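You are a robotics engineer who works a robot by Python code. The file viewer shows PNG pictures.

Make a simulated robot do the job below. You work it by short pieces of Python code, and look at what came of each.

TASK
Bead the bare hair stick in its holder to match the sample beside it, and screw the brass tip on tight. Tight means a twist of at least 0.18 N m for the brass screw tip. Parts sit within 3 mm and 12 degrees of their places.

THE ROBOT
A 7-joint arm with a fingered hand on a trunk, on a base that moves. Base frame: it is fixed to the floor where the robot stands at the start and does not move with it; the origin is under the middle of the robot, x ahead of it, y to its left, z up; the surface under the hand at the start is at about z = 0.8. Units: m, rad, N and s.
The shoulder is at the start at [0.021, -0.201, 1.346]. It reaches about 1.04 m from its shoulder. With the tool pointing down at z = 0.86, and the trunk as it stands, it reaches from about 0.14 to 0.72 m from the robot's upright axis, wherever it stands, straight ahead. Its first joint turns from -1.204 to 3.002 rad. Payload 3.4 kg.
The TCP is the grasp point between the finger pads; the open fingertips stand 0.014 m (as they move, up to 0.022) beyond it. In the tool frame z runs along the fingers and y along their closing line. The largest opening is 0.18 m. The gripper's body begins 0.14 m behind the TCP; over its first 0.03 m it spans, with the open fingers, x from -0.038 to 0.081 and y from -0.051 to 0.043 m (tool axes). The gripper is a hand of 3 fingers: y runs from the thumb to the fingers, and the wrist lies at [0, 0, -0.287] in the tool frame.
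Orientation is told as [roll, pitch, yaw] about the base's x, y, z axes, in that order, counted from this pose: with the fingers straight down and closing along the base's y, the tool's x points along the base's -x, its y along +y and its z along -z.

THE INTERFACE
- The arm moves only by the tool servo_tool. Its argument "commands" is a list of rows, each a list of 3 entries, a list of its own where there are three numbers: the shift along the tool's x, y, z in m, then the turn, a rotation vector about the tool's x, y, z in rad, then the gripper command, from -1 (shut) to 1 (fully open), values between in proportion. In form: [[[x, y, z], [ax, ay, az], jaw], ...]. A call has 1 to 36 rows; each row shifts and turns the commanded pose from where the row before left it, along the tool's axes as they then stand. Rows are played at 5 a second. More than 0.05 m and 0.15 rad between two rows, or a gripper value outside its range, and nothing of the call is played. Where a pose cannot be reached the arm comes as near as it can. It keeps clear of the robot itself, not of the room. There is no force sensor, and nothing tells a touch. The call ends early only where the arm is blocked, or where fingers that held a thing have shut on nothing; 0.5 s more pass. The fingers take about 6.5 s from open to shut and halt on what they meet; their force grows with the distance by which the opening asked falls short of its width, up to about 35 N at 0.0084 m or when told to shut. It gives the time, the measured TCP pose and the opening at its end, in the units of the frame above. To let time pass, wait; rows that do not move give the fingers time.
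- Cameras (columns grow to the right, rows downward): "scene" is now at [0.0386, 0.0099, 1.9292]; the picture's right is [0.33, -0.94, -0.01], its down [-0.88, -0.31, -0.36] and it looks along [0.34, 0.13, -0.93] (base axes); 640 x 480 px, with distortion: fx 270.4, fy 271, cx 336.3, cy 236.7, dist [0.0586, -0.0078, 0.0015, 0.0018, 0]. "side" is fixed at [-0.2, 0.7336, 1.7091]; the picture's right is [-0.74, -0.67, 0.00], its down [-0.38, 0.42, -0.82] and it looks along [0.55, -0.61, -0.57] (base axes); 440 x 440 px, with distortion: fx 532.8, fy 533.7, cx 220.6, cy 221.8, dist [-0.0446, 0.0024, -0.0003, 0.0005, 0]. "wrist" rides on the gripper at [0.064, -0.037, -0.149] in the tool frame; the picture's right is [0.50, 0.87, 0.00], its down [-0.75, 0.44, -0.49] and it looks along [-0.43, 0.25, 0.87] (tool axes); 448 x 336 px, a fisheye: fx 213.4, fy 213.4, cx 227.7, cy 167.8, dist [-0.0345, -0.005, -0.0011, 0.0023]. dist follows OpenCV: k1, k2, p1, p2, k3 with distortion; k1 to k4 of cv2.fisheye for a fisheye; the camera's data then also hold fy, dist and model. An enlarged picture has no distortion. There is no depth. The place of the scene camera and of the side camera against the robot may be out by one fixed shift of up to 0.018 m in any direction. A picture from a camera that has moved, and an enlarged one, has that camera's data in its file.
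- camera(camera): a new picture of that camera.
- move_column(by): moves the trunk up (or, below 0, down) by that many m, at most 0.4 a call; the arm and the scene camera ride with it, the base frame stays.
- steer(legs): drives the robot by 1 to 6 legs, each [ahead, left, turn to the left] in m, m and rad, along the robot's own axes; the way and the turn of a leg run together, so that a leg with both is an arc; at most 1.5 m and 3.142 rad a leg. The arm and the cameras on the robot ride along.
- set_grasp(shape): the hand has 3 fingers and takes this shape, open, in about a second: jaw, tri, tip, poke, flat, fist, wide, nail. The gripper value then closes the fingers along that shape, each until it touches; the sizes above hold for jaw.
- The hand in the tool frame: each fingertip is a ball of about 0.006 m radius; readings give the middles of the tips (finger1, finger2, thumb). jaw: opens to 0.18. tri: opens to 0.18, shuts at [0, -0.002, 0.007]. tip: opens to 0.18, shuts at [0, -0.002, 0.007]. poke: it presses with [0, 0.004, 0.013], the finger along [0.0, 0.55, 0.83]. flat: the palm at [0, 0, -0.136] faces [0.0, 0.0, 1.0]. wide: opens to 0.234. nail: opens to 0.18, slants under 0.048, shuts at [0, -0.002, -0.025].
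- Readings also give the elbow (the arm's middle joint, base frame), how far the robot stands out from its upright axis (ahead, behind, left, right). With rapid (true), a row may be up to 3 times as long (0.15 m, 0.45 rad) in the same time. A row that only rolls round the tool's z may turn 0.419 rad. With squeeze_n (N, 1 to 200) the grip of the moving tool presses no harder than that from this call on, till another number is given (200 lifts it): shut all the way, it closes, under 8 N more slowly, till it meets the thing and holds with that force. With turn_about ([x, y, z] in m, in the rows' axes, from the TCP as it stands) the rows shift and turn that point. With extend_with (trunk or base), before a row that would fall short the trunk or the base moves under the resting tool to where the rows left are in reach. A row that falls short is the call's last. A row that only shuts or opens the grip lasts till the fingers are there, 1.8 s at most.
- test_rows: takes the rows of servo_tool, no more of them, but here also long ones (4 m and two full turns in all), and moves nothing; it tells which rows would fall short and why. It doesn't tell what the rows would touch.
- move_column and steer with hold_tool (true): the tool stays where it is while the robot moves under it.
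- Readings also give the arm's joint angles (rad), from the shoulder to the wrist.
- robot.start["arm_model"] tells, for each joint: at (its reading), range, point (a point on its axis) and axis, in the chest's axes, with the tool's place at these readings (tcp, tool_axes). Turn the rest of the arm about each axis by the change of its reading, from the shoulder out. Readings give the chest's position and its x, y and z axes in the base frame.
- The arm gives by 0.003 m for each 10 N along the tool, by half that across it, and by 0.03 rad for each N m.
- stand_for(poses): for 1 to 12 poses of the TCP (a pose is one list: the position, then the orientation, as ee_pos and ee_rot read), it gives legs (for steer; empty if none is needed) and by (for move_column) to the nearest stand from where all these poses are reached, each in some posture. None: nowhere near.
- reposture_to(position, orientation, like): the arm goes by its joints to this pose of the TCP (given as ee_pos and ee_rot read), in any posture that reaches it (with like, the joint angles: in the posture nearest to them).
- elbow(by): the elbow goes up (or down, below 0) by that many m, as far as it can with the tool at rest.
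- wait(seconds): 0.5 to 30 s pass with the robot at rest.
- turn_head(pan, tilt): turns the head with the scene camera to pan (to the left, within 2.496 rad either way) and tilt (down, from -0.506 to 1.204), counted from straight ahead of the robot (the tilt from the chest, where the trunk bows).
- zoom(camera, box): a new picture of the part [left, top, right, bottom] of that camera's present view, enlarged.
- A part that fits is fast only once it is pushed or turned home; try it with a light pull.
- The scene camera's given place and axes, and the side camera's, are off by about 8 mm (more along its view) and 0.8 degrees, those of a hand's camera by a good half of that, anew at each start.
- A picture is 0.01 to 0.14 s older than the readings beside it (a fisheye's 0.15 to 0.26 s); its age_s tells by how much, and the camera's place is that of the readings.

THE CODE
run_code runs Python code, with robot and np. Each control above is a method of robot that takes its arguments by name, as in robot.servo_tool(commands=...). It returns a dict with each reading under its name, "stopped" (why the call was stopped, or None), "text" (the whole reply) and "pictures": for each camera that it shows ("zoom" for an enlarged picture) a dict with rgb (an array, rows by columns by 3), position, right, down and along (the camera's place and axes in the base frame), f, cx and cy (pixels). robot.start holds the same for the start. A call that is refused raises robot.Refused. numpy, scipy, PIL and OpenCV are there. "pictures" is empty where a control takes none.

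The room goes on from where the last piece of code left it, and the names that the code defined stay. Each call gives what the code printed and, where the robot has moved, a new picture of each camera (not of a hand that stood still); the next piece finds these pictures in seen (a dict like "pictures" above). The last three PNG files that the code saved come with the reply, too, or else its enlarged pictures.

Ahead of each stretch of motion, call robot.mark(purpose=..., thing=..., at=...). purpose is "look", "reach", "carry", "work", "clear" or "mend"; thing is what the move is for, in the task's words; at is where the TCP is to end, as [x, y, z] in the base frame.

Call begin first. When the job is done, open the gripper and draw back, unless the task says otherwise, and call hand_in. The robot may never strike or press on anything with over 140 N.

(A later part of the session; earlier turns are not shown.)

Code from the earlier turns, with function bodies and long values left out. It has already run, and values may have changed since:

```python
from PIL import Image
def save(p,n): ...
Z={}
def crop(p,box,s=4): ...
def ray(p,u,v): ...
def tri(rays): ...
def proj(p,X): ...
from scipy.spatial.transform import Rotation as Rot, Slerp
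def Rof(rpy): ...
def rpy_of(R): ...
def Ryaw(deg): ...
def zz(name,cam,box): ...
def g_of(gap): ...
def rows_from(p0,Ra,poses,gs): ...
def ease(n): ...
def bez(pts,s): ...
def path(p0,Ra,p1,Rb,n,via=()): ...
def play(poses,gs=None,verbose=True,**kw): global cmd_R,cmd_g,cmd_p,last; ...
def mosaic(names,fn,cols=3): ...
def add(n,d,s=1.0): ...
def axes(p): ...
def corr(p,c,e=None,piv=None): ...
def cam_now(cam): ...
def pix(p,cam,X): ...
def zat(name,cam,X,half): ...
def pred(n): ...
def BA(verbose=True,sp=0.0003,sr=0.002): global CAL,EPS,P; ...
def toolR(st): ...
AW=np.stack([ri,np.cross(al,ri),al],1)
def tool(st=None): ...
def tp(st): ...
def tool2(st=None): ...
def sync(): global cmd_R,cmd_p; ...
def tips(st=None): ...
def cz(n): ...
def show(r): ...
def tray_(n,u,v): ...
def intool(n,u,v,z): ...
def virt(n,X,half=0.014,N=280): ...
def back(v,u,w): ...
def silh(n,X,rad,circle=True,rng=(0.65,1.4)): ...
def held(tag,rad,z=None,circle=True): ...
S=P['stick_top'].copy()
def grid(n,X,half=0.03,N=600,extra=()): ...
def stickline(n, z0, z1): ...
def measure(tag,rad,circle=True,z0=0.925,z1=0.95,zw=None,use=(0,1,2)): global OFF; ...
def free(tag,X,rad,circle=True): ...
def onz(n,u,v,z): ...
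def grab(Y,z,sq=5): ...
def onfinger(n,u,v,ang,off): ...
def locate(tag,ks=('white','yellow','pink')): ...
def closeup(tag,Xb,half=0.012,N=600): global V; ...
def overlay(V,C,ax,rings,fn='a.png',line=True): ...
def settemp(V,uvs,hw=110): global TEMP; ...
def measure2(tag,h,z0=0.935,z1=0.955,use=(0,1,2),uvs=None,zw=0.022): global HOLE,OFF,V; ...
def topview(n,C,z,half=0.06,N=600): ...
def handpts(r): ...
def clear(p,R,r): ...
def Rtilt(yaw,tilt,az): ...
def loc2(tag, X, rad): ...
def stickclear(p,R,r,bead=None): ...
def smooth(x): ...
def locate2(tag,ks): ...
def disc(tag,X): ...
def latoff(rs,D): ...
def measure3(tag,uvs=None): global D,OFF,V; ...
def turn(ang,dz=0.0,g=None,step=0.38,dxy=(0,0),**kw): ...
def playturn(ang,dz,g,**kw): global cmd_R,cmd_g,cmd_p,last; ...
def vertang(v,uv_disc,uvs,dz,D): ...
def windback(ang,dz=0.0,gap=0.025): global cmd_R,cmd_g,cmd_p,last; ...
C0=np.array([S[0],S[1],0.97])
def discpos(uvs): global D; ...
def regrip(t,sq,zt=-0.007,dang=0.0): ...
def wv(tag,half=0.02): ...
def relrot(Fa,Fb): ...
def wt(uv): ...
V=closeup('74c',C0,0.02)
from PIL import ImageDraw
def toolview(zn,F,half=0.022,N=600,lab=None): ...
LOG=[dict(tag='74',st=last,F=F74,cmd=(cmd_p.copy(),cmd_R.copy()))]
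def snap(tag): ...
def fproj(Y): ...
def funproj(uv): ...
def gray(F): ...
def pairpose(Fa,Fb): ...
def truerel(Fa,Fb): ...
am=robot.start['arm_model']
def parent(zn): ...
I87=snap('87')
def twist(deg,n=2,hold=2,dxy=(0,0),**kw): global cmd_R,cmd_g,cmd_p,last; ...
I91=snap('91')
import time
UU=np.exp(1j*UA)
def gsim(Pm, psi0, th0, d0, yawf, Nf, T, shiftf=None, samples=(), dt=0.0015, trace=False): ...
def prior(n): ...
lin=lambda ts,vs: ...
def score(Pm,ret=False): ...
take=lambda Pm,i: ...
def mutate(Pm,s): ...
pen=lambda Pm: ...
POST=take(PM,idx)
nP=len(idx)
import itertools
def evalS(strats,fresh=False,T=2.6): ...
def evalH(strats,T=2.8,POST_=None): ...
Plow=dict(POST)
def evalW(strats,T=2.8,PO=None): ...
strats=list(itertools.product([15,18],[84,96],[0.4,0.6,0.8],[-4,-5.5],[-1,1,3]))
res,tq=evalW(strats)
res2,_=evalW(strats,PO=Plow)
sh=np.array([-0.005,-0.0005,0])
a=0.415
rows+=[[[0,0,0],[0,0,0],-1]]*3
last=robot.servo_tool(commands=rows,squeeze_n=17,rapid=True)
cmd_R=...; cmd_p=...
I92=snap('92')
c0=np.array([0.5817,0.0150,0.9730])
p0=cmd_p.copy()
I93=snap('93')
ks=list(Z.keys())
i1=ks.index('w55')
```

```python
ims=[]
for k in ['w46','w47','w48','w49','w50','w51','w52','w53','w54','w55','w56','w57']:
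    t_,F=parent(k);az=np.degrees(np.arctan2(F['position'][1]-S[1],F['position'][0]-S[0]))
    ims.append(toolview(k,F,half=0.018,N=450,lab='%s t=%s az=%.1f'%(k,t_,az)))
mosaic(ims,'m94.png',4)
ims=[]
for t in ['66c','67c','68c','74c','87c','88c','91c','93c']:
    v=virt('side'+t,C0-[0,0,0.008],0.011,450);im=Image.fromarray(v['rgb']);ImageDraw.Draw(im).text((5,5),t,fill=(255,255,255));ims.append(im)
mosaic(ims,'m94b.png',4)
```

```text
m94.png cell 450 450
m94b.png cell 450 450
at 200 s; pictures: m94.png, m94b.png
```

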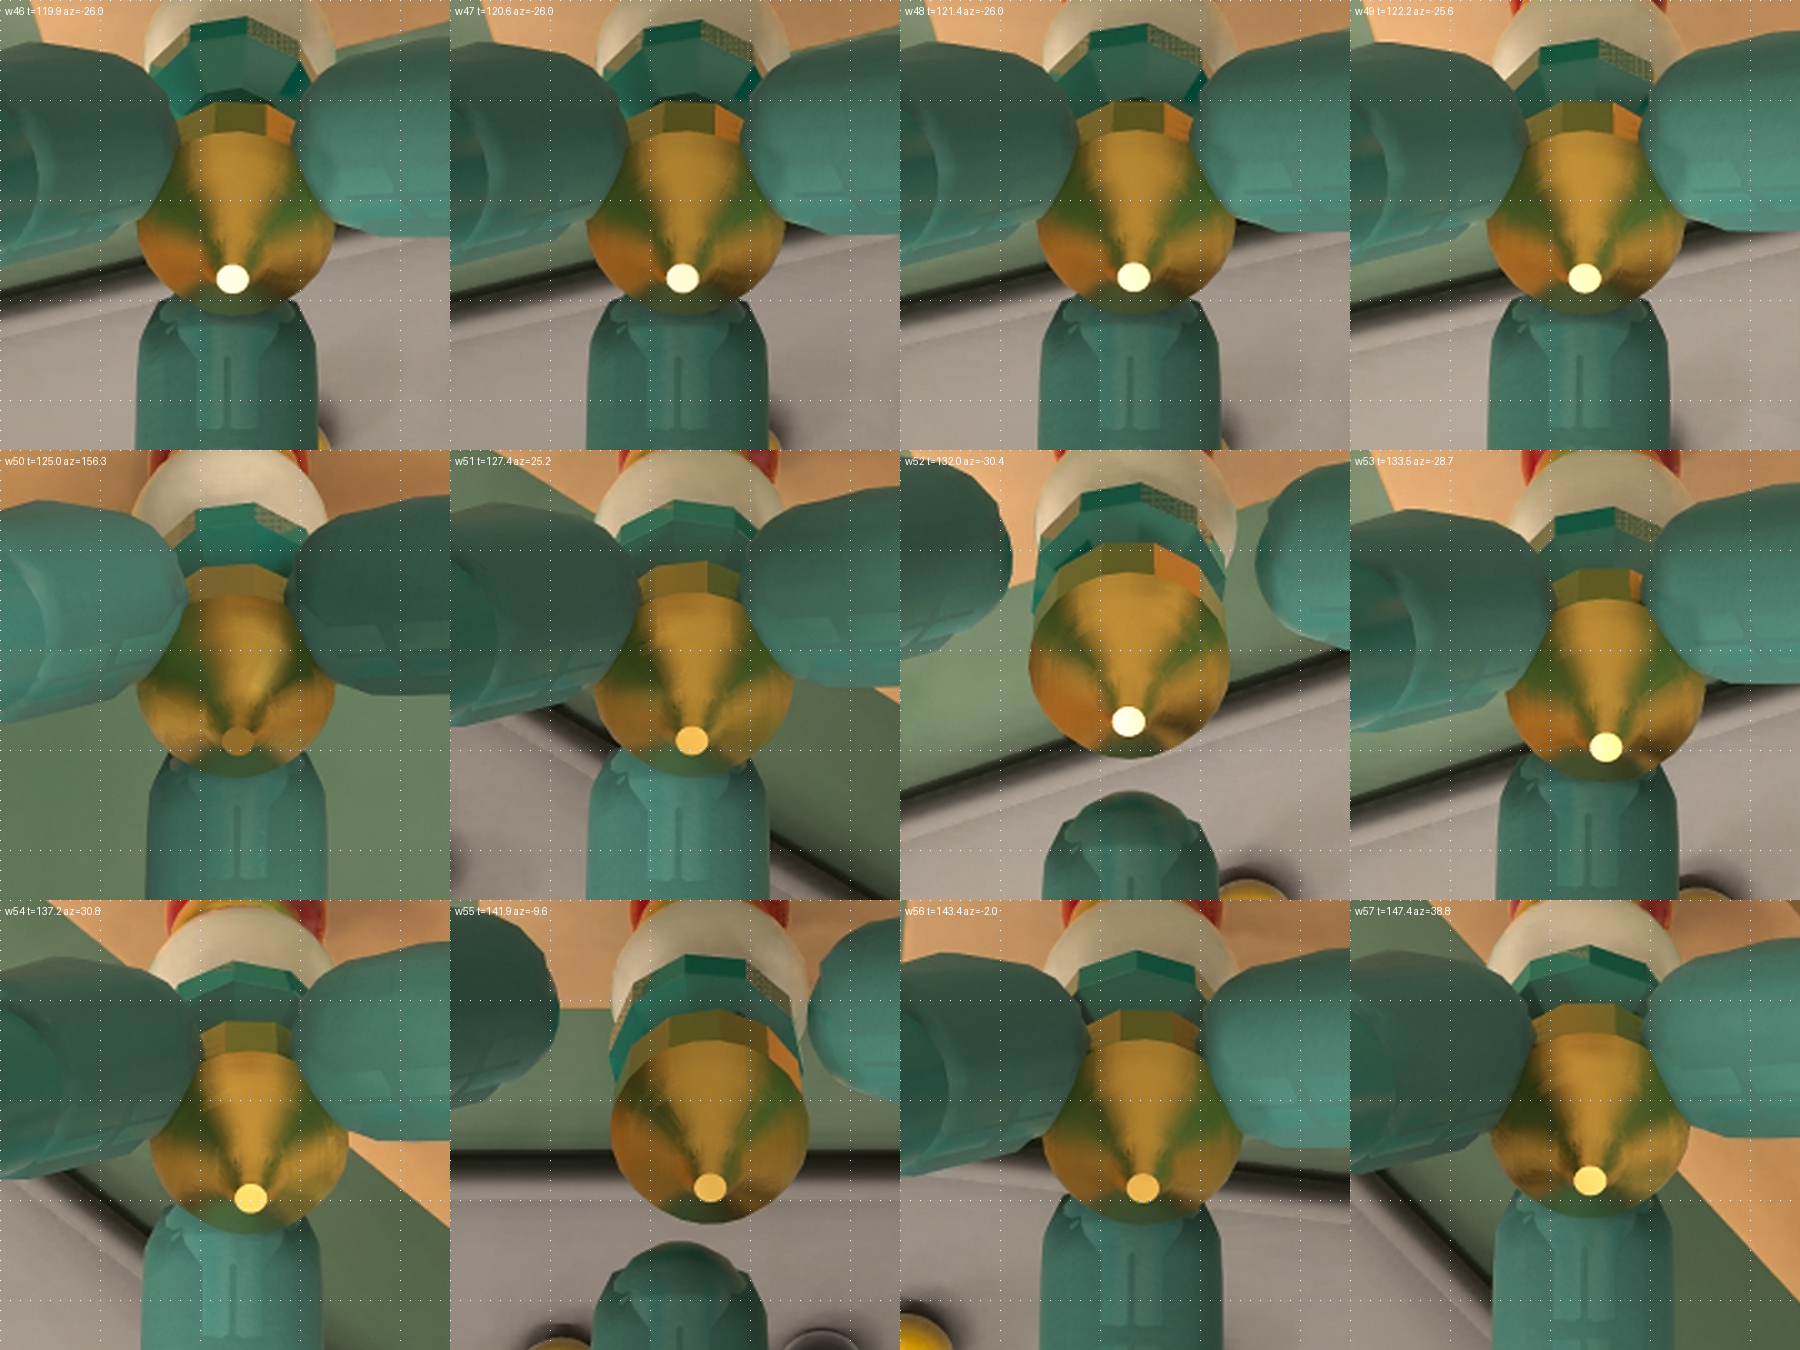

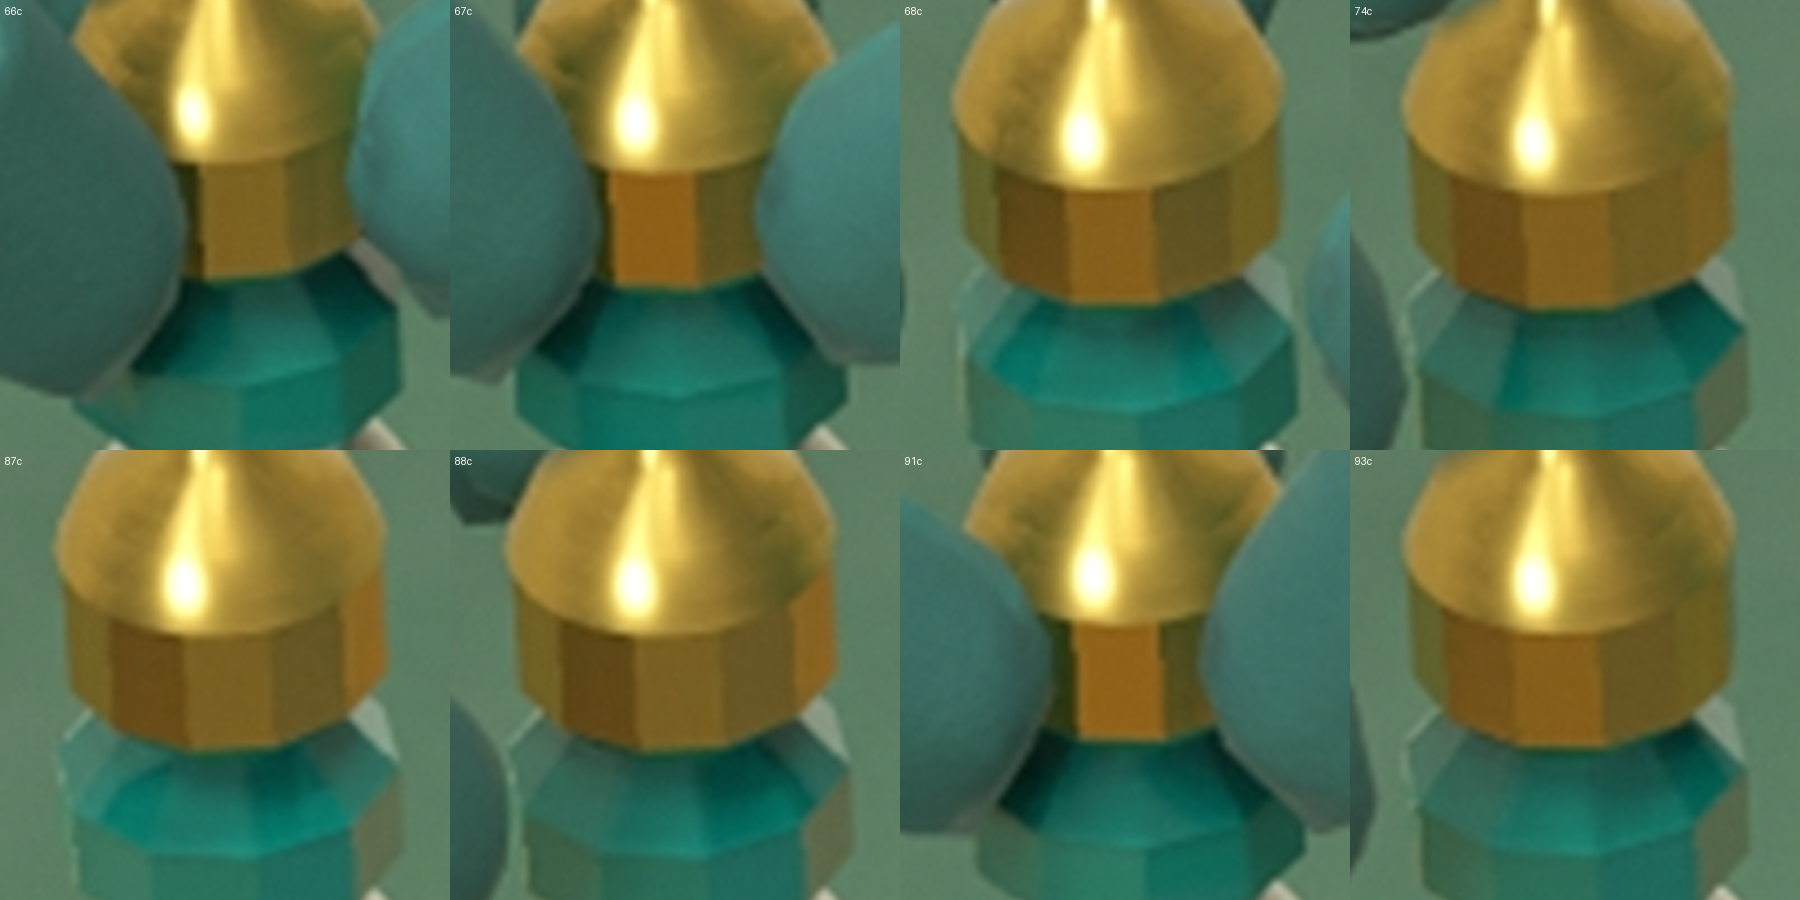

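```python
def gsim2(Pm,psi0,th0,d0,yawf,Nf,T,shiftf=None,samples=(),dt=0.001,openf=None):
    n=len(Pm['kl']);col=lambda k:Pm[k][:,None]
    kl,kr,mu,cf,cj,ns,gI,amin,mix,rel,rb,tilt=[col(k) for k in ('kl','kr','mu','cf','cj','ns','gI','amin','mix','rel','rb','tilt')];l0,t0,shape=Pm['l0'],np.radians(Pm['t0']),Pm['shape'][:,None]
    c=np.zeros(n,complex);th=np.zeros(n)+np.radians(th0);h0=-np.asarray(d0,complex)*np.ones(n);h=h0.copy();yaw=np.zeros(n);sh=np.zeros(n,complex)
    ph=-np.radians(psi0)*np.ones(n)-th+np.radians(15)*(Pm['shape']%2)
    ap=7.75;hw=2.07
    q=(c-h)[:,None]/UU;rt=q.real+np.sqrt((ap+rb+0.1)**2-q.imag**2);rad=rt.copy();lat=np.zeros((n,3));ft=np.zeros((n,3));I=np.zeros((n,3));Nc=np.zeros((n,1))
    out={};tq=[];smp=sorted(samples);P30=np.pi/6;free=np.array([1,1,0.]);sym=np.array([-1,1,0.]);ring=(shape==2)|(shape==3);circ=shape==4;lev=rb-0.6
    for k in range(int(T/dt)+2):
        t=k*dt;w=(yawf(t-0.17)-yaw)/0.1;N=np.asarray(Nf(t));N=(N[:,None] if N.ndim else N)*ns
        Nc=Nc+np.clip(N-Nc,-rel*dt,80*dt)
        if shiftf is not None: sh=sh+(shiftf(t-0.17)-sh)*dt/0.1
        U=UU*np.exp(1j*yaw)[:,None];loc=(rad+1j*lat)*U;p=h[:,None]+loc-c[:,None]
        a=np.angle(p)-(th+ph)[:,None];al=a-np.round(a/P30)*P30;r_=np.abs(p);er=p/r_
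        def fac(al):
            e=np.exp(1j*al);z=r_*e;dz=(z.real-ap)+1j*(z.imag-np.clip(z.imag,-hw,hw));dd=np.abs(dz);return np.maximum(rb-dd,0)*dz/dd/e
        f1=fac(al);f2=fac(al-P30*np.sign(al+1e-9))
        Fl=15*np.where(circ,np.maximum(ap+0.15+rb-r_,0),np.where(ring,0.6*(f1+f2),f1));fn=np.abs(Fl)+1e-9;nn=np.where(fn>1e-6,Fl/fn*er,er)
        ft=np.clip(ft,-mu*fn,mu*fn);F=(fn+1j*ft)*nn;cp=p-nn*lev
        tau=-(np.conj(cp)*F).imag.sum(1);Fs=F.sum(1)
        g=np.maximum(np.abs(c)+np.abs(th)*l0/t0-l0,0)*Pm['ks']
        vc=(-Fs-g*c/np.sqrt(np.abs(c)**2+0.04))/0.15;wt_=(tau-g*l0/t0*th/np.sqrt(th**2+0.0008))/(2.5+0.08*(l0/t0)**2)
        vh=(Fs-6.7*(h-h0-sh))/0.5;Fq=F/U
        fm=mix*fn.mean(1,keepdims=True)+(1-mix)*fn;I=np.clip(I+np.clip(gI*(Nc-fm),-60,60)*dt,-30,60)
        push=np.minimum(Nc+I+kr*(rad-rt+Nc/15),np.maximum(kr,45/(10.5+amin))*(rad+amin))
        vr=(Fq.real-push)/cj;vl=(Fq.imag-kl*lat+tilt*sym*push)/cj*free
        vs=vh[:,None]+(vr+1j*vl)*U+1j*w[:,None]*(loc-nn*lev)-vc[:,None]-1j*wt_[:,None]*cp
        ft=(ft-15*(vs/nn).imag*dt)/(1+15*dt/cf)
        c=c+vc*dt;th=th+wt_*dt;h=h+vh*dt;rad=rad+vr*dt;lat=lat+vl*dt;yaw=yaw+w*dt
        if k%15==0: tq.append((tau,np.abs(Fs),-lat[:,0],-lat[:,1]))
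        if smp and t>=smp[0]:
            z=(c-h)*np.exp(-1j*yaw);out[smp.pop(0)]=np.c_[-lat[:,0],-lat[:,1],z.real,np.degrees(th),rad[:,0],rad[:,1]]
    return out,np.array(tq)
BND=dict(kl=(0.8,4),kr=(0.6,10),mu=(0.15,1.4),cf=(0.1,12),cj=(0.03,0.5),ns=(0.6,1.5),l0=(0.3,1.1),t0=(3,8),gI=(0.1,12),amin=(0.3,15),mix=(0.05,1),rel=(2,80),rb=(4.2,6),ks=(8,50),tilt=(0.005,0.3))
def score2(Pm,ret=False):
    rs=[];os_=[];tqs=[]
    def add(o,ob,sg):
        m=np.stack([o[k] for k in sorted(o)],1);os_.append(m);rs.append(((m-np.array(ob))/np.array(sg)).reshape(len(m),-1));return m
    o,tq=gsim2(Pm,-2.5,-2,-0.3+0.5j+Pm['e1'],lin([0.7,1.1,3.2,4.0],np.radians([0,22,22,117])),lambda t:12 if t<3.2 else 17,5.0,samples=(0.6,1.85,2.85,4.95),shiftf=lambda t:(-4.2-0.5j)*np.exp(0.384j)*np.clip((t-3.2)/0.6,0,1));tqs.append(tq)
    s=[0.5,0.4,0.8,2.5,1.5,1.5];m=add(o,[[0.6,0,-0.4,-2,12.3,13.2],[2.1,2.0,0.3,2.2,11.8,11],[1.5,1.45,0.2,2.2,11.5,11],[9.5,-8.8,1.3,0,0.7,2.5]],[s,s,s,[1.5,2,2,9,2,2]])
    rs.append(((m[:,2]-m[:,1])[:,:2]+0.57)/0.15)
    o,tq=gsim2(Pm,-14.5,2.5,-1.0-0.3j+Pm['e2'],lin([0.9,2.3],[0,np.radians(35)]),lambda t:28,2.65,samples=(0.7,2.6));tqs.append(tq)
    add(o,[[0.7,1.9,-1.2,-4,11,11],[3.4,4.3,-2.2,7,9,11]],[0.7,0.7,1.5,3.5,3,3])
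    o,tq=gsim2(Pm,-7.5,1.5,-0.5+1.5j+Pm['e3'],lin([0.9,1.1,1.3,1.5,3.6,3.8,4.0],np.radians([0,5,15,20,20,25.7,49.5])),lambda t:35 if t<2.4 else 10 if t<3.5 else 28 if t<5.4 else 8,5.85,samples=(0.7,1.85,3.05,4.45,5.05,5.8));tqs.append(tq)
    add(o,[[0.3,0.2,-0.9,-6,11.8,13.1],[4.3,5.3,-0.4,-5,10,11.2],[0.2,-0.3,-1.9,7,10.4,14.1],[8.7,12.8,4,-6,0.3,7],[10.4,12.3,5.5,-6,-0.5,6],[10.3,-5,4.5,0,-0.5,5.4]],[[0.6,0.6,1,3.5,1.5,1.5],[0.7,0.7,1.2,3.5,1.5,1.5],[1,1,1.5,3.5,1.5,1.5],[1.5,1.5,2.5,5,2,2],[1.5,1.5,2,5,2,2],[2,5,3,9,2,3]])
    R_=np.nan_to_num(np.concatenate(rs,1),nan=50);sc=(4*np.log1p(R_**2/4)).sum(1)
    return (sc,os_,tqs) if ret else sc
t_=time.time();PM=prior(2000);SC=score2(PM)+pen(PM);print(time.time()-t_)
grp=lambda Pm:Pm['shape']*3+np.digitize(Pm['cf'],[0.7,2.5])
def evolve(its,s):
    global PM,SC
    for it in range(its):
        G=grp(PM);idx=np.concatenate([np.where(G==g)[0][np.argsort(SC[G==g])[:10]] for g in range(15)])
        PM,SC=take(PM,idx),SC[idx];Q=mutate(take(PM,np.repeat(np.arange(len(idx)),8)),s);sq=score2(Q)+pen(Q)
        PM={k:np.concatenate([PM[k],Q[k]]) for k in PM};SC=np.r_[SC,sq]
def report():
    G=grp(PM);best=np.array([np.where(G==g)[0][np.argmin(SC[G==g])] for g in range(15)]);best=best[np.argsort(SC[best])]
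    sc,os_,tqs=score2(take(PM,best),True)
    for j,i in enumerate(best): print(round(SC[i],1),' '.join('%s=%.2f'%(k,PM[k][i]) for k in ['shape']+list(BND)),'| peaks',[int(t[:,0,j].max()) for t in tqs],'end92',np.round(os_[0][j,3,:2],1))
    return best,os_
evolve(5,0.18);best,os_=report();print(time.time()-t_)
```

```text
16.50940442085266
99.5 shape=4.00 kl=1.64 kr=1.31 mu=0.59 cf=9.79 cj=0.05 ns=0.88 l0=0.58 t0=5.50 gI=0.14 amin=0.30 mix=0.06 rel=74.59 rb=4.20 ks=32.72 tilt=0.01 | peaks [150, 29, 54] end92 [11.4  8.7]
108.0 shape=2.00 kl=0.94 kr=1.35 mu=0.61 cf=12.00 cj=0.10 ns=0.90 l0=0.48 t0=3.00 gI=0.42 amin=0.84 mix=0.14 rel=63.77 rb=4.57 ks=22.08 tilt=0.01 | peaks [182, 154, 332] end92 [13.4 11.1]
111.3 shape=1.00 kl=1.70 kr=1.18 mu=0.43 cf=11.06 cj=0.08 ns=1.08 l0=0.62 t0=3.10 gI=1.34 amin=1.43 mix=0.13 rel=71.20 rb=5.20 ks=37.57 tilt=0.02 | peaks [174, 65, 88] end92 [11.4  8.6]
111.8 shape=2.00 kl=0.82 kr=2.21 mu=0.91 cf=2.36 cj=0.08 ns=0.61 l0=0.68 t0=3.53 gI=1.41 amin=5.19 mix=1.00 rel=17.15 rb=4.23 ks=10.19 tilt=0.02 | peaks [149, 136, 192] end92 [12.9 -0.1]
112.4 shape=0.00 kl=1.12 kr=1.63 mu=0.48 cf=3.74 cj=0.04 ns=0.60 l0=0.68 t0=3.76 gI=0.59 amin=2.50 mix=0.05 rel=30.57 rb=4.64 ks=14.10 tilt=0.01 | peaks [160, 75, 56] end92 [8.9 7. ]
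113.6 shape=3.00 kl=1.66 kr=0.82 mu=1.03 cf=6.18 cj=0.07 ns=0.86 l0=1.01 t0=6.49 gI=0.50 amin=0.41 mix=0.15 rel=80.00 rb=4.20 ks=30.87 tilt=0.06 | peaks [282, 250, 340] end92 [11.6  9. ]
114.1 shape=3.00 kl=1.20 kr=0.70 mu=0.56 cf=2.15 cj=0.42 ns=0.72 l0=0.47 t0=5.01 gI=0.33 amin=15.00 mix=0.14 rel=80.00 rb=4.80 ks=41.47 tilt=0.02 | peaks [236, 228, 281] end92 [9.8 6.7]
119.6 shape=1.00 kl=1.22 kr=2.72 mu=0.62 cf=1.52 cj=0.28 ns=0.67 l0=0.32 t0=3.00 gI=0.55 amin=8.99 mix=0.05 rel=23.89 rb=4.27 ks=31.98 tilt=0.01 | peaks [206, 42, 88] end92 [7.7 3.8]
120.9 shape=4.00 kl=1.46 kr=2.60 mu=1.28 cf=2.17 cj=0.10 ns=0.62 l0=1.10 t0=3.00 gI=0.50 amin=3.24 mix=0.26 rel=2.00 rb=4.53 ks=32.27 tilt=0.01 | peaks [255, 55, 51] end92 [9.7 1.4]
132.1 shape=0.00 kl=0.89 kr=1.44 mu=1.40 cf=2.06 cj=0.12 ns=0.60 l0=1.03 t0=3.36 gI=0.14 amin=0.74 mix=0.52 rel=72.19 rb=4.20 ks=15.20 tilt=0.01 | peaks [276, 31, 68] end92 [12.8  8.2]
146.3 shape=3.00 kl=0.80 kr=1.00 mu=0.99 cf=0.38 cj=0.50 ns=0.60 l0=0.52 t0=6.60 gI=0.31 amin=8.51 mix=0.17 rel=41.10 rb=4.44 ks=50.00 tilt=0.04 | peaks [152, 203, 276] end92 [5.7 4.3]
148.1 shape=2.00 kl=1.06 kr=0.82 mu=0.86 cf=0.62 cj=0.15 ns=0.71 l0=0.57 t0=5.64 gI=2.13 amin=0.89 mix=0.13 rel=8.96 rb=4.72 ks=41.57 tilt=0.01 | peaks [133, 230, 291] end92 [10.9  9.2]
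157.6 shape=0.00 kl=2.12 kr=2.22 mu=0.35 cf=0.44 cj=0.04 ns=0.93 l0=0.68 t0=5.43 gI=2.38 amin=0.30 mix=0.61 rel=15.33 rb=4.20 ks=40.95 tilt=0.01 | peaks [153, 62, 56] end92 [-0.4  4.4]
164.1 shape=1.00 kl=2.71 kr=6.21 mu=0.78 cf=0.56 cj=0.05 ns=0.86 l0=0.58 t0=3.67 gI=2.65 amin=12.54 mix=0.34 rel=2.23 rb=4.30 ks=50.00 tilt=0.01 | peaks [217, 72, 84] end92 [0.5 1.7]
178.5 shape=4.00 kl=1.05 kr=2.88 mu=0.45 cf=0.68 cj=0.08 ns=0.60 l0=0.71 t0=4.38 gI=0.69 amin=0.30 mix=0.15 rel=71.93 rb=5.37 ks=50.00 tilt=0.01 | peaks [99, 0, 40] end92 [5.5 3.6]
74.7137987613678
at 200 s; pictures: none, as the robot has not moved
```

```python
def fk(st):
    q=np.array(st['joint angles']);R=np.eye(3);p=np.zeros(3)
    for i in range(7):
        Ri=Rot.from_rotvec(np.array(am['axis'][i])/np.linalg.norm(am['axis'][i])*(q[i]-am['at'][i])).as_matrix();o=np.array(am['point'][i]);p=p+R@(o-Ri@o);R=R@Ri
    C=np.array(st['chest axes']).T
    return np.array(st['chest position'])+C@(p+R@np.array(am['tcp'])),C@R@np.array(am['tool_axes']).T
for L in LOG:
    st=L['st'];p,R=fk(st);Re=Rof(st['ee_rot']);Rc=Rot.from_matrix(axes(L['F'])@AW.T).as_matrix()
    rv=lambda A,B:np.round(Rot.from_matrix(A@B.T).as_rotvec()*1000,1)
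    print(L['tag'],st['time'],'ee-fk',rv(Re,R),np.round((np.array(st['ee_pos'])-p)*1000,1),'| ee-cmd',rv(Re,L['cmd'][1])[2],'cam-cmd',rv(Rc,L['cmd'][1])[2],'fk-cmd',rv(R,L['cmd'][1])[2],'| pos-cmd',np.round((np.array(st['ee_pos'])-L['cmd'][0])*1000,1),st['chest position'],st['chest axes'][0],st['robot x, y, heading'])
```

```text
74 182.3 ee-fk [ 6.6  0.3 -1.6] [ 2.7 -7.2 -0.7] | ee-cmd -0.2 cam-cmd 0.0 fk-cmd 1.4 | pos-cmd [1.5 0.9 0.4] [0.0056, -0.0026, 1.3446] [1.0, 0.0, -0.0078] [0.0027, 0.0016, -0.001]
78 184.9 ee-fk [ 8.  -1.8  0.2] [ 2.3 -6.8  0.3] | ee-cmd -3.8 cam-cmd -2.6 fk-cmd -3.9 | pos-cmd [0.5 0.6 0.5] [0.0059, -0.0027, 1.3447] [1.0, 0.0, -0.008] [0.0027, 0.0016, -0.001]
79 186.1 ee-fk [ 7.6  1.3 -0.2] [ 2.3 -7.1 -0.5] | ee-cmd -5.5 cam-cmd -5.2 fk-cmd -5.2 | pos-cmd [1.4 0.4 0. ] [0.0056, -0.0027, 1.3458] [1.0, 0.0001, -0.0077] [0.0027, 0.0016, -0.001]
82 187.3 ee-fk [ 8.1  1.4 -0.3] [ 0.6 -4.1 -2. ] | ee-cmd 2.8 cam-cmd 2.7 fk-cmd 3.2 | pos-cmd [1.5 1.7 1.4] [0.0067, -0.0037, 1.3466] [1.0, 0.0, -0.0083] [0.0028, 0.0016, -0.001]
83 188.5 ee-fk [5.4 3.2 1.7] [ 1.3 -8.1 -0.6] | ee-cmd -0.1 cam-cmd -2.7 fk-cmd -1.8 | pos-cmd [-2.4  2.6 -0.9] [0.0055, -0.0004, 1.3457] [1.0, 0.0001, -0.0075] [0.0027, 0.0016, -0.001]
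84 189.1 ee-fk [7.9 3.4 2. ] [ 0.6 -5.8 -1.2] | ee-cmd -2.1 cam-cmd -2.6 fk-cmd -4.1 | pos-cmd [-4.1  1.4 -0.9] [0.0045, -0.0022, 1.3463] [1.0, 0.0, -0.0068] [0.0026, 0.0016, -0.001]
85 189.1 ee-fk [7.9 3.4 2. ] [ 0.6 -5.8 -1.2] | ee-cmd -2.1 cam-cmd -2.6 fk-cmd -4.1 | pos-cmd [-4.1  1.4 -0.9] [0.0045, -0.0022, 1.3463] [1.0, 0.0, -0.0068] [0.0026, 0.0016, -0.001]
86 189.8 ee-fk [5.9 3.4 0.5] [ 1.  -4.9 -0. ] | ee-cmd -0.1 cam-cmd -2.1 fk-cmd -0.6 | pos-cmd [-3.2  4.   0.4] [0.0046, -0.0019, 1.3463] [1.0, 0.0001, -0.0069] [0.0027, 0.0016, -0.001]
87 190.9 ee-fk [ 6.5  0.2 -1.4] [ 2.1 -8.  -2. ] | ee-cmd -0.1 cam-cmd -0.3 fk-cmd 1.3 | pos-cmd [-0.1 -0.2 -0.7] [0.005, -0.0022, 1.3457] [1.0, 0.0, -0.0077] [0.0027, 0.0015, -0.001]
88 192.8 ee-fk [ 4.2 -0.5 -0.5] [ 2.4 -8.1 -1.1] | ee-cmd 5.1 cam-cmd 4.2 fk-cmd 5.6 | pos-cmd [-0.1  0.2 -1. ] [0.0052, -0.0022, 1.3458] [1.0, 0.0, -0.0079] [0.0027, 0.0016, -0.001]
89 194.7 ee-fk [4.4 2.3 0.9] [ 1.3 -6.9 -1.3] | ee-cmd -3.6 cam-cmd -2.4 fk-cmd -4.5 | pos-cmd [0.1 0.7 0.1] [0.0051, -0.0024, 1.3458] [1.0, 0.0, -0.0078] [0.0027, 0.0016, -0.001]
90 196.1 ee-fk [ 5.2  3.2 -2.1] [ 1.5 -8.1 -1.7] | ee-cmd -1.6 cam-cmd -2.8 fk-cmd 0.6 | pos-cmd [0.1 0.8 0.4] [0.0051, -0.0022, 1.3453] [1.0, 0.0, -0.0079] [0.0027, 0.0016, -0.001]
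91 197.1 ee-fk [ 5.6  2.4 -0.1] [ 1.6 -8.  -1.5] | ee-cmd 0.4 cam-cmd -1.6 fk-cmd 0.6 | pos-cmd [0.2 1.  0.6] [0.0051, -0.002, 1.3453] [1.0, 0.0, -0.0078] [0.0027, 0.0016, -0.001]
92 199.2 ee-fk [6.2 2.8 3.1] [ 1.6 -6.5 -0.8] | ee-cmd -3.5 cam-cmd -6.1 fk-cmd -6.7 | pos-cmd [-0.2  7.9  2.7] [0.0044, 0.0014, 1.3461] [1.0, 0.0, -0.0075] [0.0027, 0.0015, -0.001]
93 200.3 ee-fk [ 5.3  3.7 -1.1] [-0.8 -5.7 -1.7] | ee-cmd -3.6 cam-cmd -2.7 fk-cmd -2.4 | pos-cmd [0.7 2.8 1.7] [0.0073, -0.0028, 1.3459] [1.0, 0.0, -0.0077] [0.0027, 0.0017, -0.001]
at 200 s; pictures: none, as the robot has not moved
```

```python
evolve(4,0.12);best,os_=report()
POST2=take(PM,best[:12]);nQ=12
def evalT(strats,PO,T=2.2,reps=2):
    m=nQ*reps;A=np.repeat(np.array(strats,float),m,0);Pm=take(PO,np.tile(np.arange(nQ),len(strats)*reps))
    r2=np.random.default_rng(1);e=np.tile(r2.normal(0,0.6,m)+1j*r2.normal(0,0.6,m),len(strats));ps=np.tile(r2.uniform(-15,15,m),len(strats))
    N,dx,ang,sx,sy,dur=A.T;fr=lambda t:np.clip((t-0.8)/dur,0,1)
    o,tq=gsim2(Pm,ps,0,dx+e,lambda t:np.radians(ang)*fr(t),lambda t:N,T,shiftf=lambda t:(sx+1j*sy)*fr(t))
    tau=tq[:,0];wn=7;sus=np.min([tau[i:len(tau)-wn+i] for i in range(wn)],0).max(0).reshape(-1,m);md=lambda x:np.median(x.reshape(-1,m),1)
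    return np.c_[np.percentile(sus,15,axis=1),np.median(sus,1),md(tau.max(0)),np.percentile(tau[85:].min(0).reshape(-1,m),15,axis=1),md(tq[:,1].max(0)),md(tq[-1,2]),md(tq[-1,3])],tq
strats=list(itertools.product([20,28,35],[0,2.5,5],[0,12,24],[4,8,11],[0,3],[0.2]))
res,tq=evalT(strats,POST2)
print('N d ang sx sy dur | p15 sus, med sus, med peak, neg, Flat, d1,d2')
for i in np.argsort(-(res[:,0]+res[:,1]))[:25]: print(strats[i],np.round(res[i]))
```

```text
93.7 shape=4.00 kl=1.59 kr=0.92 mu=0.59 cf=12.00 cj=0.07 ns=0.82 l0=0.84 t0=5.38 gI=0.10 amin=0.41 mix=0.05 rel=72.83 rb=4.20 ks=32.23 tilt=0.01 | peaks [120, 57, 51] end92 [10.6  8.8]
96.7 shape=0.00 kl=1.27 kr=0.75 mu=0.58 cf=4.19 cj=0.03 ns=0.69 l0=0.73 t0=3.60 gI=0.67 amin=0.66 mix=0.05 rel=49.57 rb=4.61 ks=21.44 tilt=0.01 | peaks [132, 84, 55] end92 [11.2  9.4]
102.5 shape=2.00 kl=1.40 kr=0.88 mu=1.16 cf=6.06 cj=0.03 ns=0.90 l0=0.57 t0=3.00 gI=0.58 amin=1.19 mix=0.27 rel=40.74 rb=4.80 ks=25.35 tilt=0.01 | peaks [207, 263, 333] end92 [12.8 10.8]
103.7 shape=1.00 kl=1.25 kr=1.05 mu=0.75 cf=5.54 cj=0.05 ns=0.76 l0=0.46 t0=3.88 gI=4.52 amin=2.26 mix=0.12 rel=31.57 rb=4.72 ks=26.53 tilt=0.01 | peaks [199, 56, 42] end92 [11.6  9. ]
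106.5 shape=1.00 kl=0.82 kr=2.08 mu=1.40 cf=1.80 cj=0.31 ns=0.70 l0=0.48 t0=3.03 gI=0.34 amin=12.08 mix=0.10 rel=46.37 rb=4.23 ks=28.27 tilt=0.01 | peaks [264, 45, 78] end92 [11.5  7.8]
107.0 shape=2.00 kl=0.82 kr=2.06 mu=0.87 cf=2.36 cj=0.08 ns=0.61 l0=1.03 t0=3.53 gI=1.02 amin=5.19 mix=1.00 rel=28.42 rb=4.36 ks=11.57 tilt=0.02 | peaks [152, 138, 159] end92 [12.9 -0.3]
107.1 shape=4.00 kl=0.80 kr=1.50 mu=1.40 cf=2.01 cj=0.18 ns=0.60 l0=0.96 t0=3.00 gI=0.10 amin=1.77 mix=0.42 rel=8.34 rb=4.59 ks=50.00 tilt=0.01 | peaks [249, 10, 30] end92 [12.2  7.7]
108.8 shape=0.00 kl=1.27 kr=0.63 mu=0.46 cf=2.44 cj=0.03 ns=0.60 l0=0.48 t0=3.20 gI=0.53 amin=0.90 mix=0.05 rel=42.27 rb=4.64 ks=14.00 tilt=0.01 | peaks [117, 69, 53] end92 [10.7  8.9]
109.1 shape=3.00 kl=1.36 kr=0.60 mu=1.40 cf=4.27 cj=0.03 ns=0.76 l0=1.10 t0=5.79 gI=0.50 amin=0.80 mix=0.09 rel=80.00 rb=4.62 ks=20.77 tilt=0.03 | peaks [264, 204, 235] end92 [11.6  9.2]
111.3 shape=3.00 kl=1.09 kr=0.74 mu=0.51 cf=2.15 cj=0.50 ns=0.72 l0=0.47 t0=5.01 gI=0.39 amin=15.00 mix=0.09 rel=80.00 rb=4.80 ks=41.47 tilt=0.02 | peaks [232, 229, 282] end92 [9.1 6.7]
133.1 shape=3.00 kl=1.04 kr=0.97 mu=0.84 cf=0.59 cj=0.37 ns=0.60 l0=0.53 t0=6.26 gI=0.10 amin=3.13 mix=0.26 rel=37.31 rb=4.20 ks=50.00 tilt=0.07 | peaks [179, 180, 286] end92 [6.5 6. ]
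136.2 shape=0.00 kl=1.06 kr=4.05 mu=0.19 cf=0.51 cj=0.10 ns=0.71 l0=0.69 t0=4.92 gI=2.92 amin=0.30 mix=0.46 rel=80.00 rb=4.63 ks=15.26 tilt=0.01 | peaks [93, 49, 54] end92 [8.3 3.8]
137.8 shape=1.00 kl=0.80 kr=5.49 mu=0.21 cf=0.70 cj=0.43 ns=0.69 l0=0.30 t0=3.61 gI=1.15 amin=15.00 mix=0.05 rel=38.87 rb=5.14 ks=36.30 tilt=0.01 | peaks [116, 45, 69] end92 [3.8 2.8]
142.4 shape=2.00 kl=1.19 kr=1.25 mu=1.32 cf=0.68 cj=0.24 ns=0.78 l0=0.81 t0=5.96 gI=12.00 amin=0.54 mix=0.09 rel=67.68 rb=4.59 ks=31.15 tilt=0.02 | peaks [213, 219, 297] end92 [9.5 8.7]
146.3 shape=4.00 kl=0.80 kr=2.98 mu=0.63 cf=0.67 cj=0.17 ns=0.60 l0=1.10 t0=5.36 gI=1.78 amin=1.45 mix=0.11 rel=58.14 rb=5.08 ks=40.91 tilt=0.01 | peaks [128, 0, 59] end92 [8.8 6. ]
N d ang sx sy dur | p15 sus, med sus, med peak, neg, Flat, d1,d2
(35, 5, 0, 8, 0, 0.2) [180. 244. 250.   7.  38.  -5.  -5.]
(35, 5, 0, 11, 0, 0.2) [175. 242. 290. -59.  44.  -6.  -6.]
(35, 5, 12, 11, 0, 0.2) [185. 231. 281. -42.  48.  -5.  -4.]
(35, 5, 24, 11, 0, 0.2) [181. 219. 263. -67.  47.  -3.  -2.]
(35, 5, 12, 8, 0, 0.2) [165. 226. 259. -35.  40.  -4.  -3.]
(35, 5, 24, 11, 3, 0.2) [ 163.  217.  270. -146.   50.   -2.   -3.]
(35, 5, 12, 11, 3, 0.2) [ 145.  232.  279. -116.   48.   -4.   -5.]
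(35, 5, 0, 8, 3, 0.2) [144. 232. 242. -29.  38.  -3.  -5.]
(35, 5, 24, 8, 0, 0.2) [152. 212. 253. -68.  42.  -2.  -2.]
(28, 5, 12, 8, 0, 0.2) [172. 192. 213.  -9.  36.  -3.  -3.]
(28, 5, 24, 8, 0, 0.2) [163. 197. 219.   7.  37.  -1.  -1.]
(28, 5, 12, 8, 3, 0.2) [171. 190. 212. -48.  38.  -2.  -4.]
(35, 5, 12, 8, 3, 0.2) [ 146.  214.  257. -100.   43.   -3.   -4.]
(28, 5, 24, 8, 3, 0.2) [162. 194. 222. -38.  42.  -1.  -2.]
(28, 5, 12, 11, 0, 0.2) [152. 200. 241. -18.  41.  -4.  -4.]
(28, 5, 0, 11, 3, 0.2) [155. 197. 228. -55.  40.  -4.  -7.]
(28, 5, 12, 11, 3, 0.2) [152. 197. 235. -71.  43.  -3.  -5.]
(28, 5, 0, 11, 0, 0.2) [138. 209. 232. -63.  39.  -5.  -6.]
(35, 5, 24, 8, 3, 0.2) [ 137.  210.  251. -133.   45.   -1.   -3.]
(28, 5, 24, 11, 3, 0.2) [133. 212. 238. -61.  45.  -2.  -2.]
(35, 5, 0, 11, 3, 0.2) [102. 241. 280. -90.  45.  -5.  -7.]
(28, 5, 24, 11, 0, 0.2) [141. 200. 238. -30.  42.  -3.  -1.]
(28, 5, 0, 8, 3, 0.2) [150. 183. 196. -25.  32.  -3.  -6.]
(35, 5, 24, 4, 0, 0.2) [121. 206. 223. -63.  32.  -1.  -1.]
(28, 5, 0, 8, 0, 0.2) [142. 176. 208. -19.  32.  -4.  -5.]
at 200 s; pictures: none, as the robot has not moved
```

```python
sync()
c0=cmd_p+cmd_R@np.array([-0.0052,0.0011,0.0016])
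robot.mark(purpose='reach',thing='brass screw tip',at=[float(x) for x in c0])
r=play([((cmd_p+c0)/2,cmd_R),(c0,cmd_R),(c0,cmd_R)],[g_of(0.030),g_of(0.027),-1],squeeze_n=200)
I95=snap('95');mosaic(I93+I95,'m95.png')
print('az',np.degrees(np.arctan2(-V[0]['along'][1],-V[0]['along'][0])))
e=relrot(LOG[-2]['F'],LOG[-1]['F']);print(e,cmd_R.T@e[0][:3])
```

```text
t 203.0 pos [0.5746, 0.0138, 0.9732] rot [0.004, 0.004, -3.027] gap 0.0051 stopped None
 tips [[-0.0001, 0.007, 0.0056], [-0.0044, 0.0003, 0.0075], [0.0002, -0.0141, 0.0069]] 
 q [1.121, 0.283, -1.21, 1.651, 1.131, -1.81, 2.691] chest [0.004, -0.0046, 1.3461]
 by cam [0.5738 0.0131 0.9729] [ 0.0021  0.0064 -3.0292]
 meas-cmd mm [-3.18 -1.51 -0.14] rot mrad [-0.9  3.2  1.5]
m95.png cell 600 600
az 39.77461646015432
(array([-10.8163,  -0.9089,  -3.8729,  -0.9475,   5.6122,   4.9554]), np.float64(0.13527672254545353), 108) [-10.8826  -0.3155   3.7798]
at 203 s; pictures: scene, wrist, side, m95.png
```

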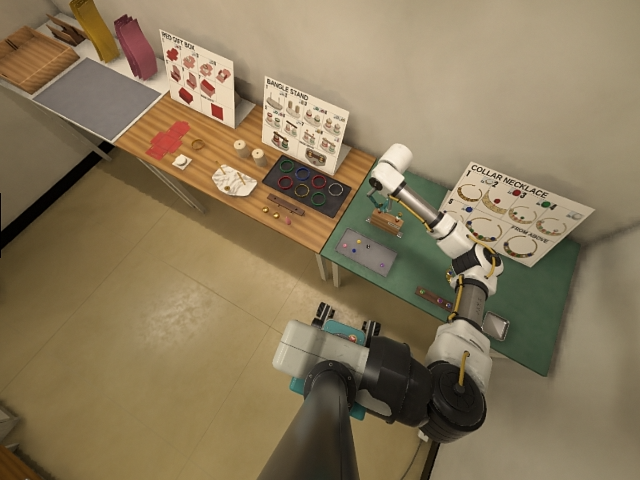

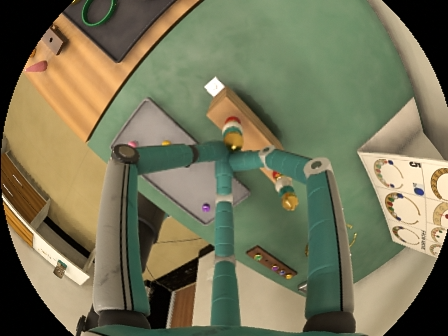

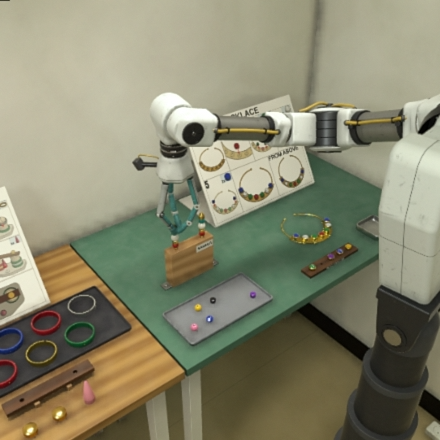

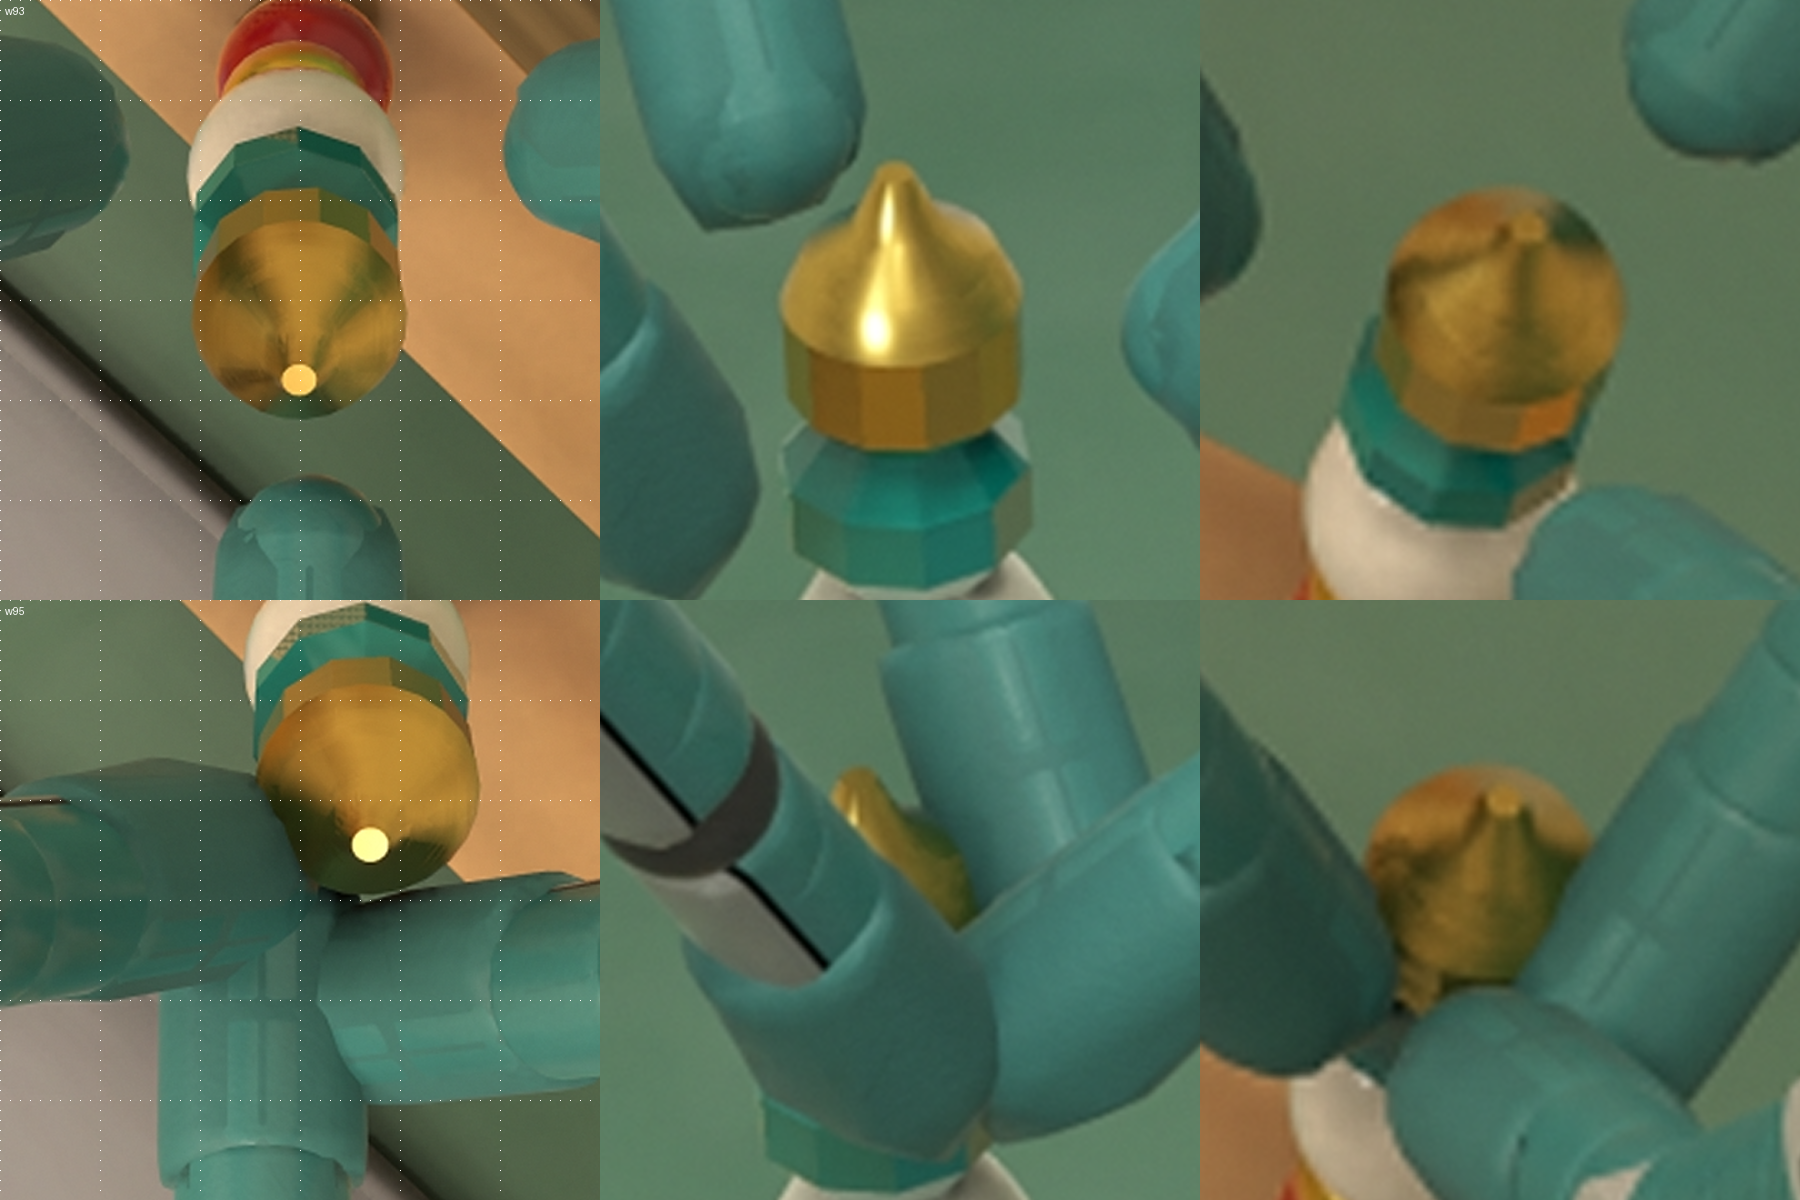

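```python
p0=cmd_p.copy();c0=cmd_p+cmd_R@np.array([0.004,-0.0013,0.0])
robot.mark(purpose='mend',thing='brass screw tip',at=[float(x) for x in c0])
r=play([(p0+(c0-p0)*0.1,cmd_R),(p0+(c0-p0)*0.55,cmd_R),(c0,cmd_R),(c0,cmd_R)],g_of(0.032))
I96=snap('96');mosaic(I93+I96,'m96.png')
print('az',np.degrees(np.arctan2(-V[0]['along'][1],-V[0]['along'][0])))
e=relrot(LOG[-2]['F'],LOG[-1]['F']);print(e,cmd_R.T@e[0][:3])
def facets(tags,fn):
    ims=[]
    for t in tags:
        v=virt('side'+t,C0-[0,0,0.0095],0.011,450);im=Image.fromarray(v['rgb']);ImageDraw.Draw(im).text((5,5),t,fill=(255,255,255));ims.append(im)
    mosaic(ims,fn,4)
facets(['74c','87c','93c','96c'],'m96b.png')
```

```text
t 204.6 pos [0.5808, 0.0161, 0.9722] rot [0.002, 0.004, -3.027] gap 0.0323 stopped None
 tips [[0.0194, 0.0124, 0.0071], [-0.0183, 0.0109, 0.0059], [-0.001, -0.0237, 0.007]] 
 q [1.126, 0.272, -1.21, 1.628, 1.131, -1.806, 2.681] chest [0.0056, -0.0029, 1.3468]
 by cam [0.5792 0.015  0.9727] [-0.0001  0.0046 -3.0275]
 meas-cmd mm [-1.18 -1.15 -0.76] rot mrad [1.1 4.3 2.3]
m96.png cell 600 600
az 37.869745169684066
(array([ 8.    ,  0.6107,  1.2542,  1.6202, -1.1948, -2.1547]), np.float64(0.12584741209685085), 111) [ 8.0285  0.2905 -1.1853]
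m96b.png cell 450 450
at 205 s; pictures: scene, wrist, side, m96.png, m96b.png
```

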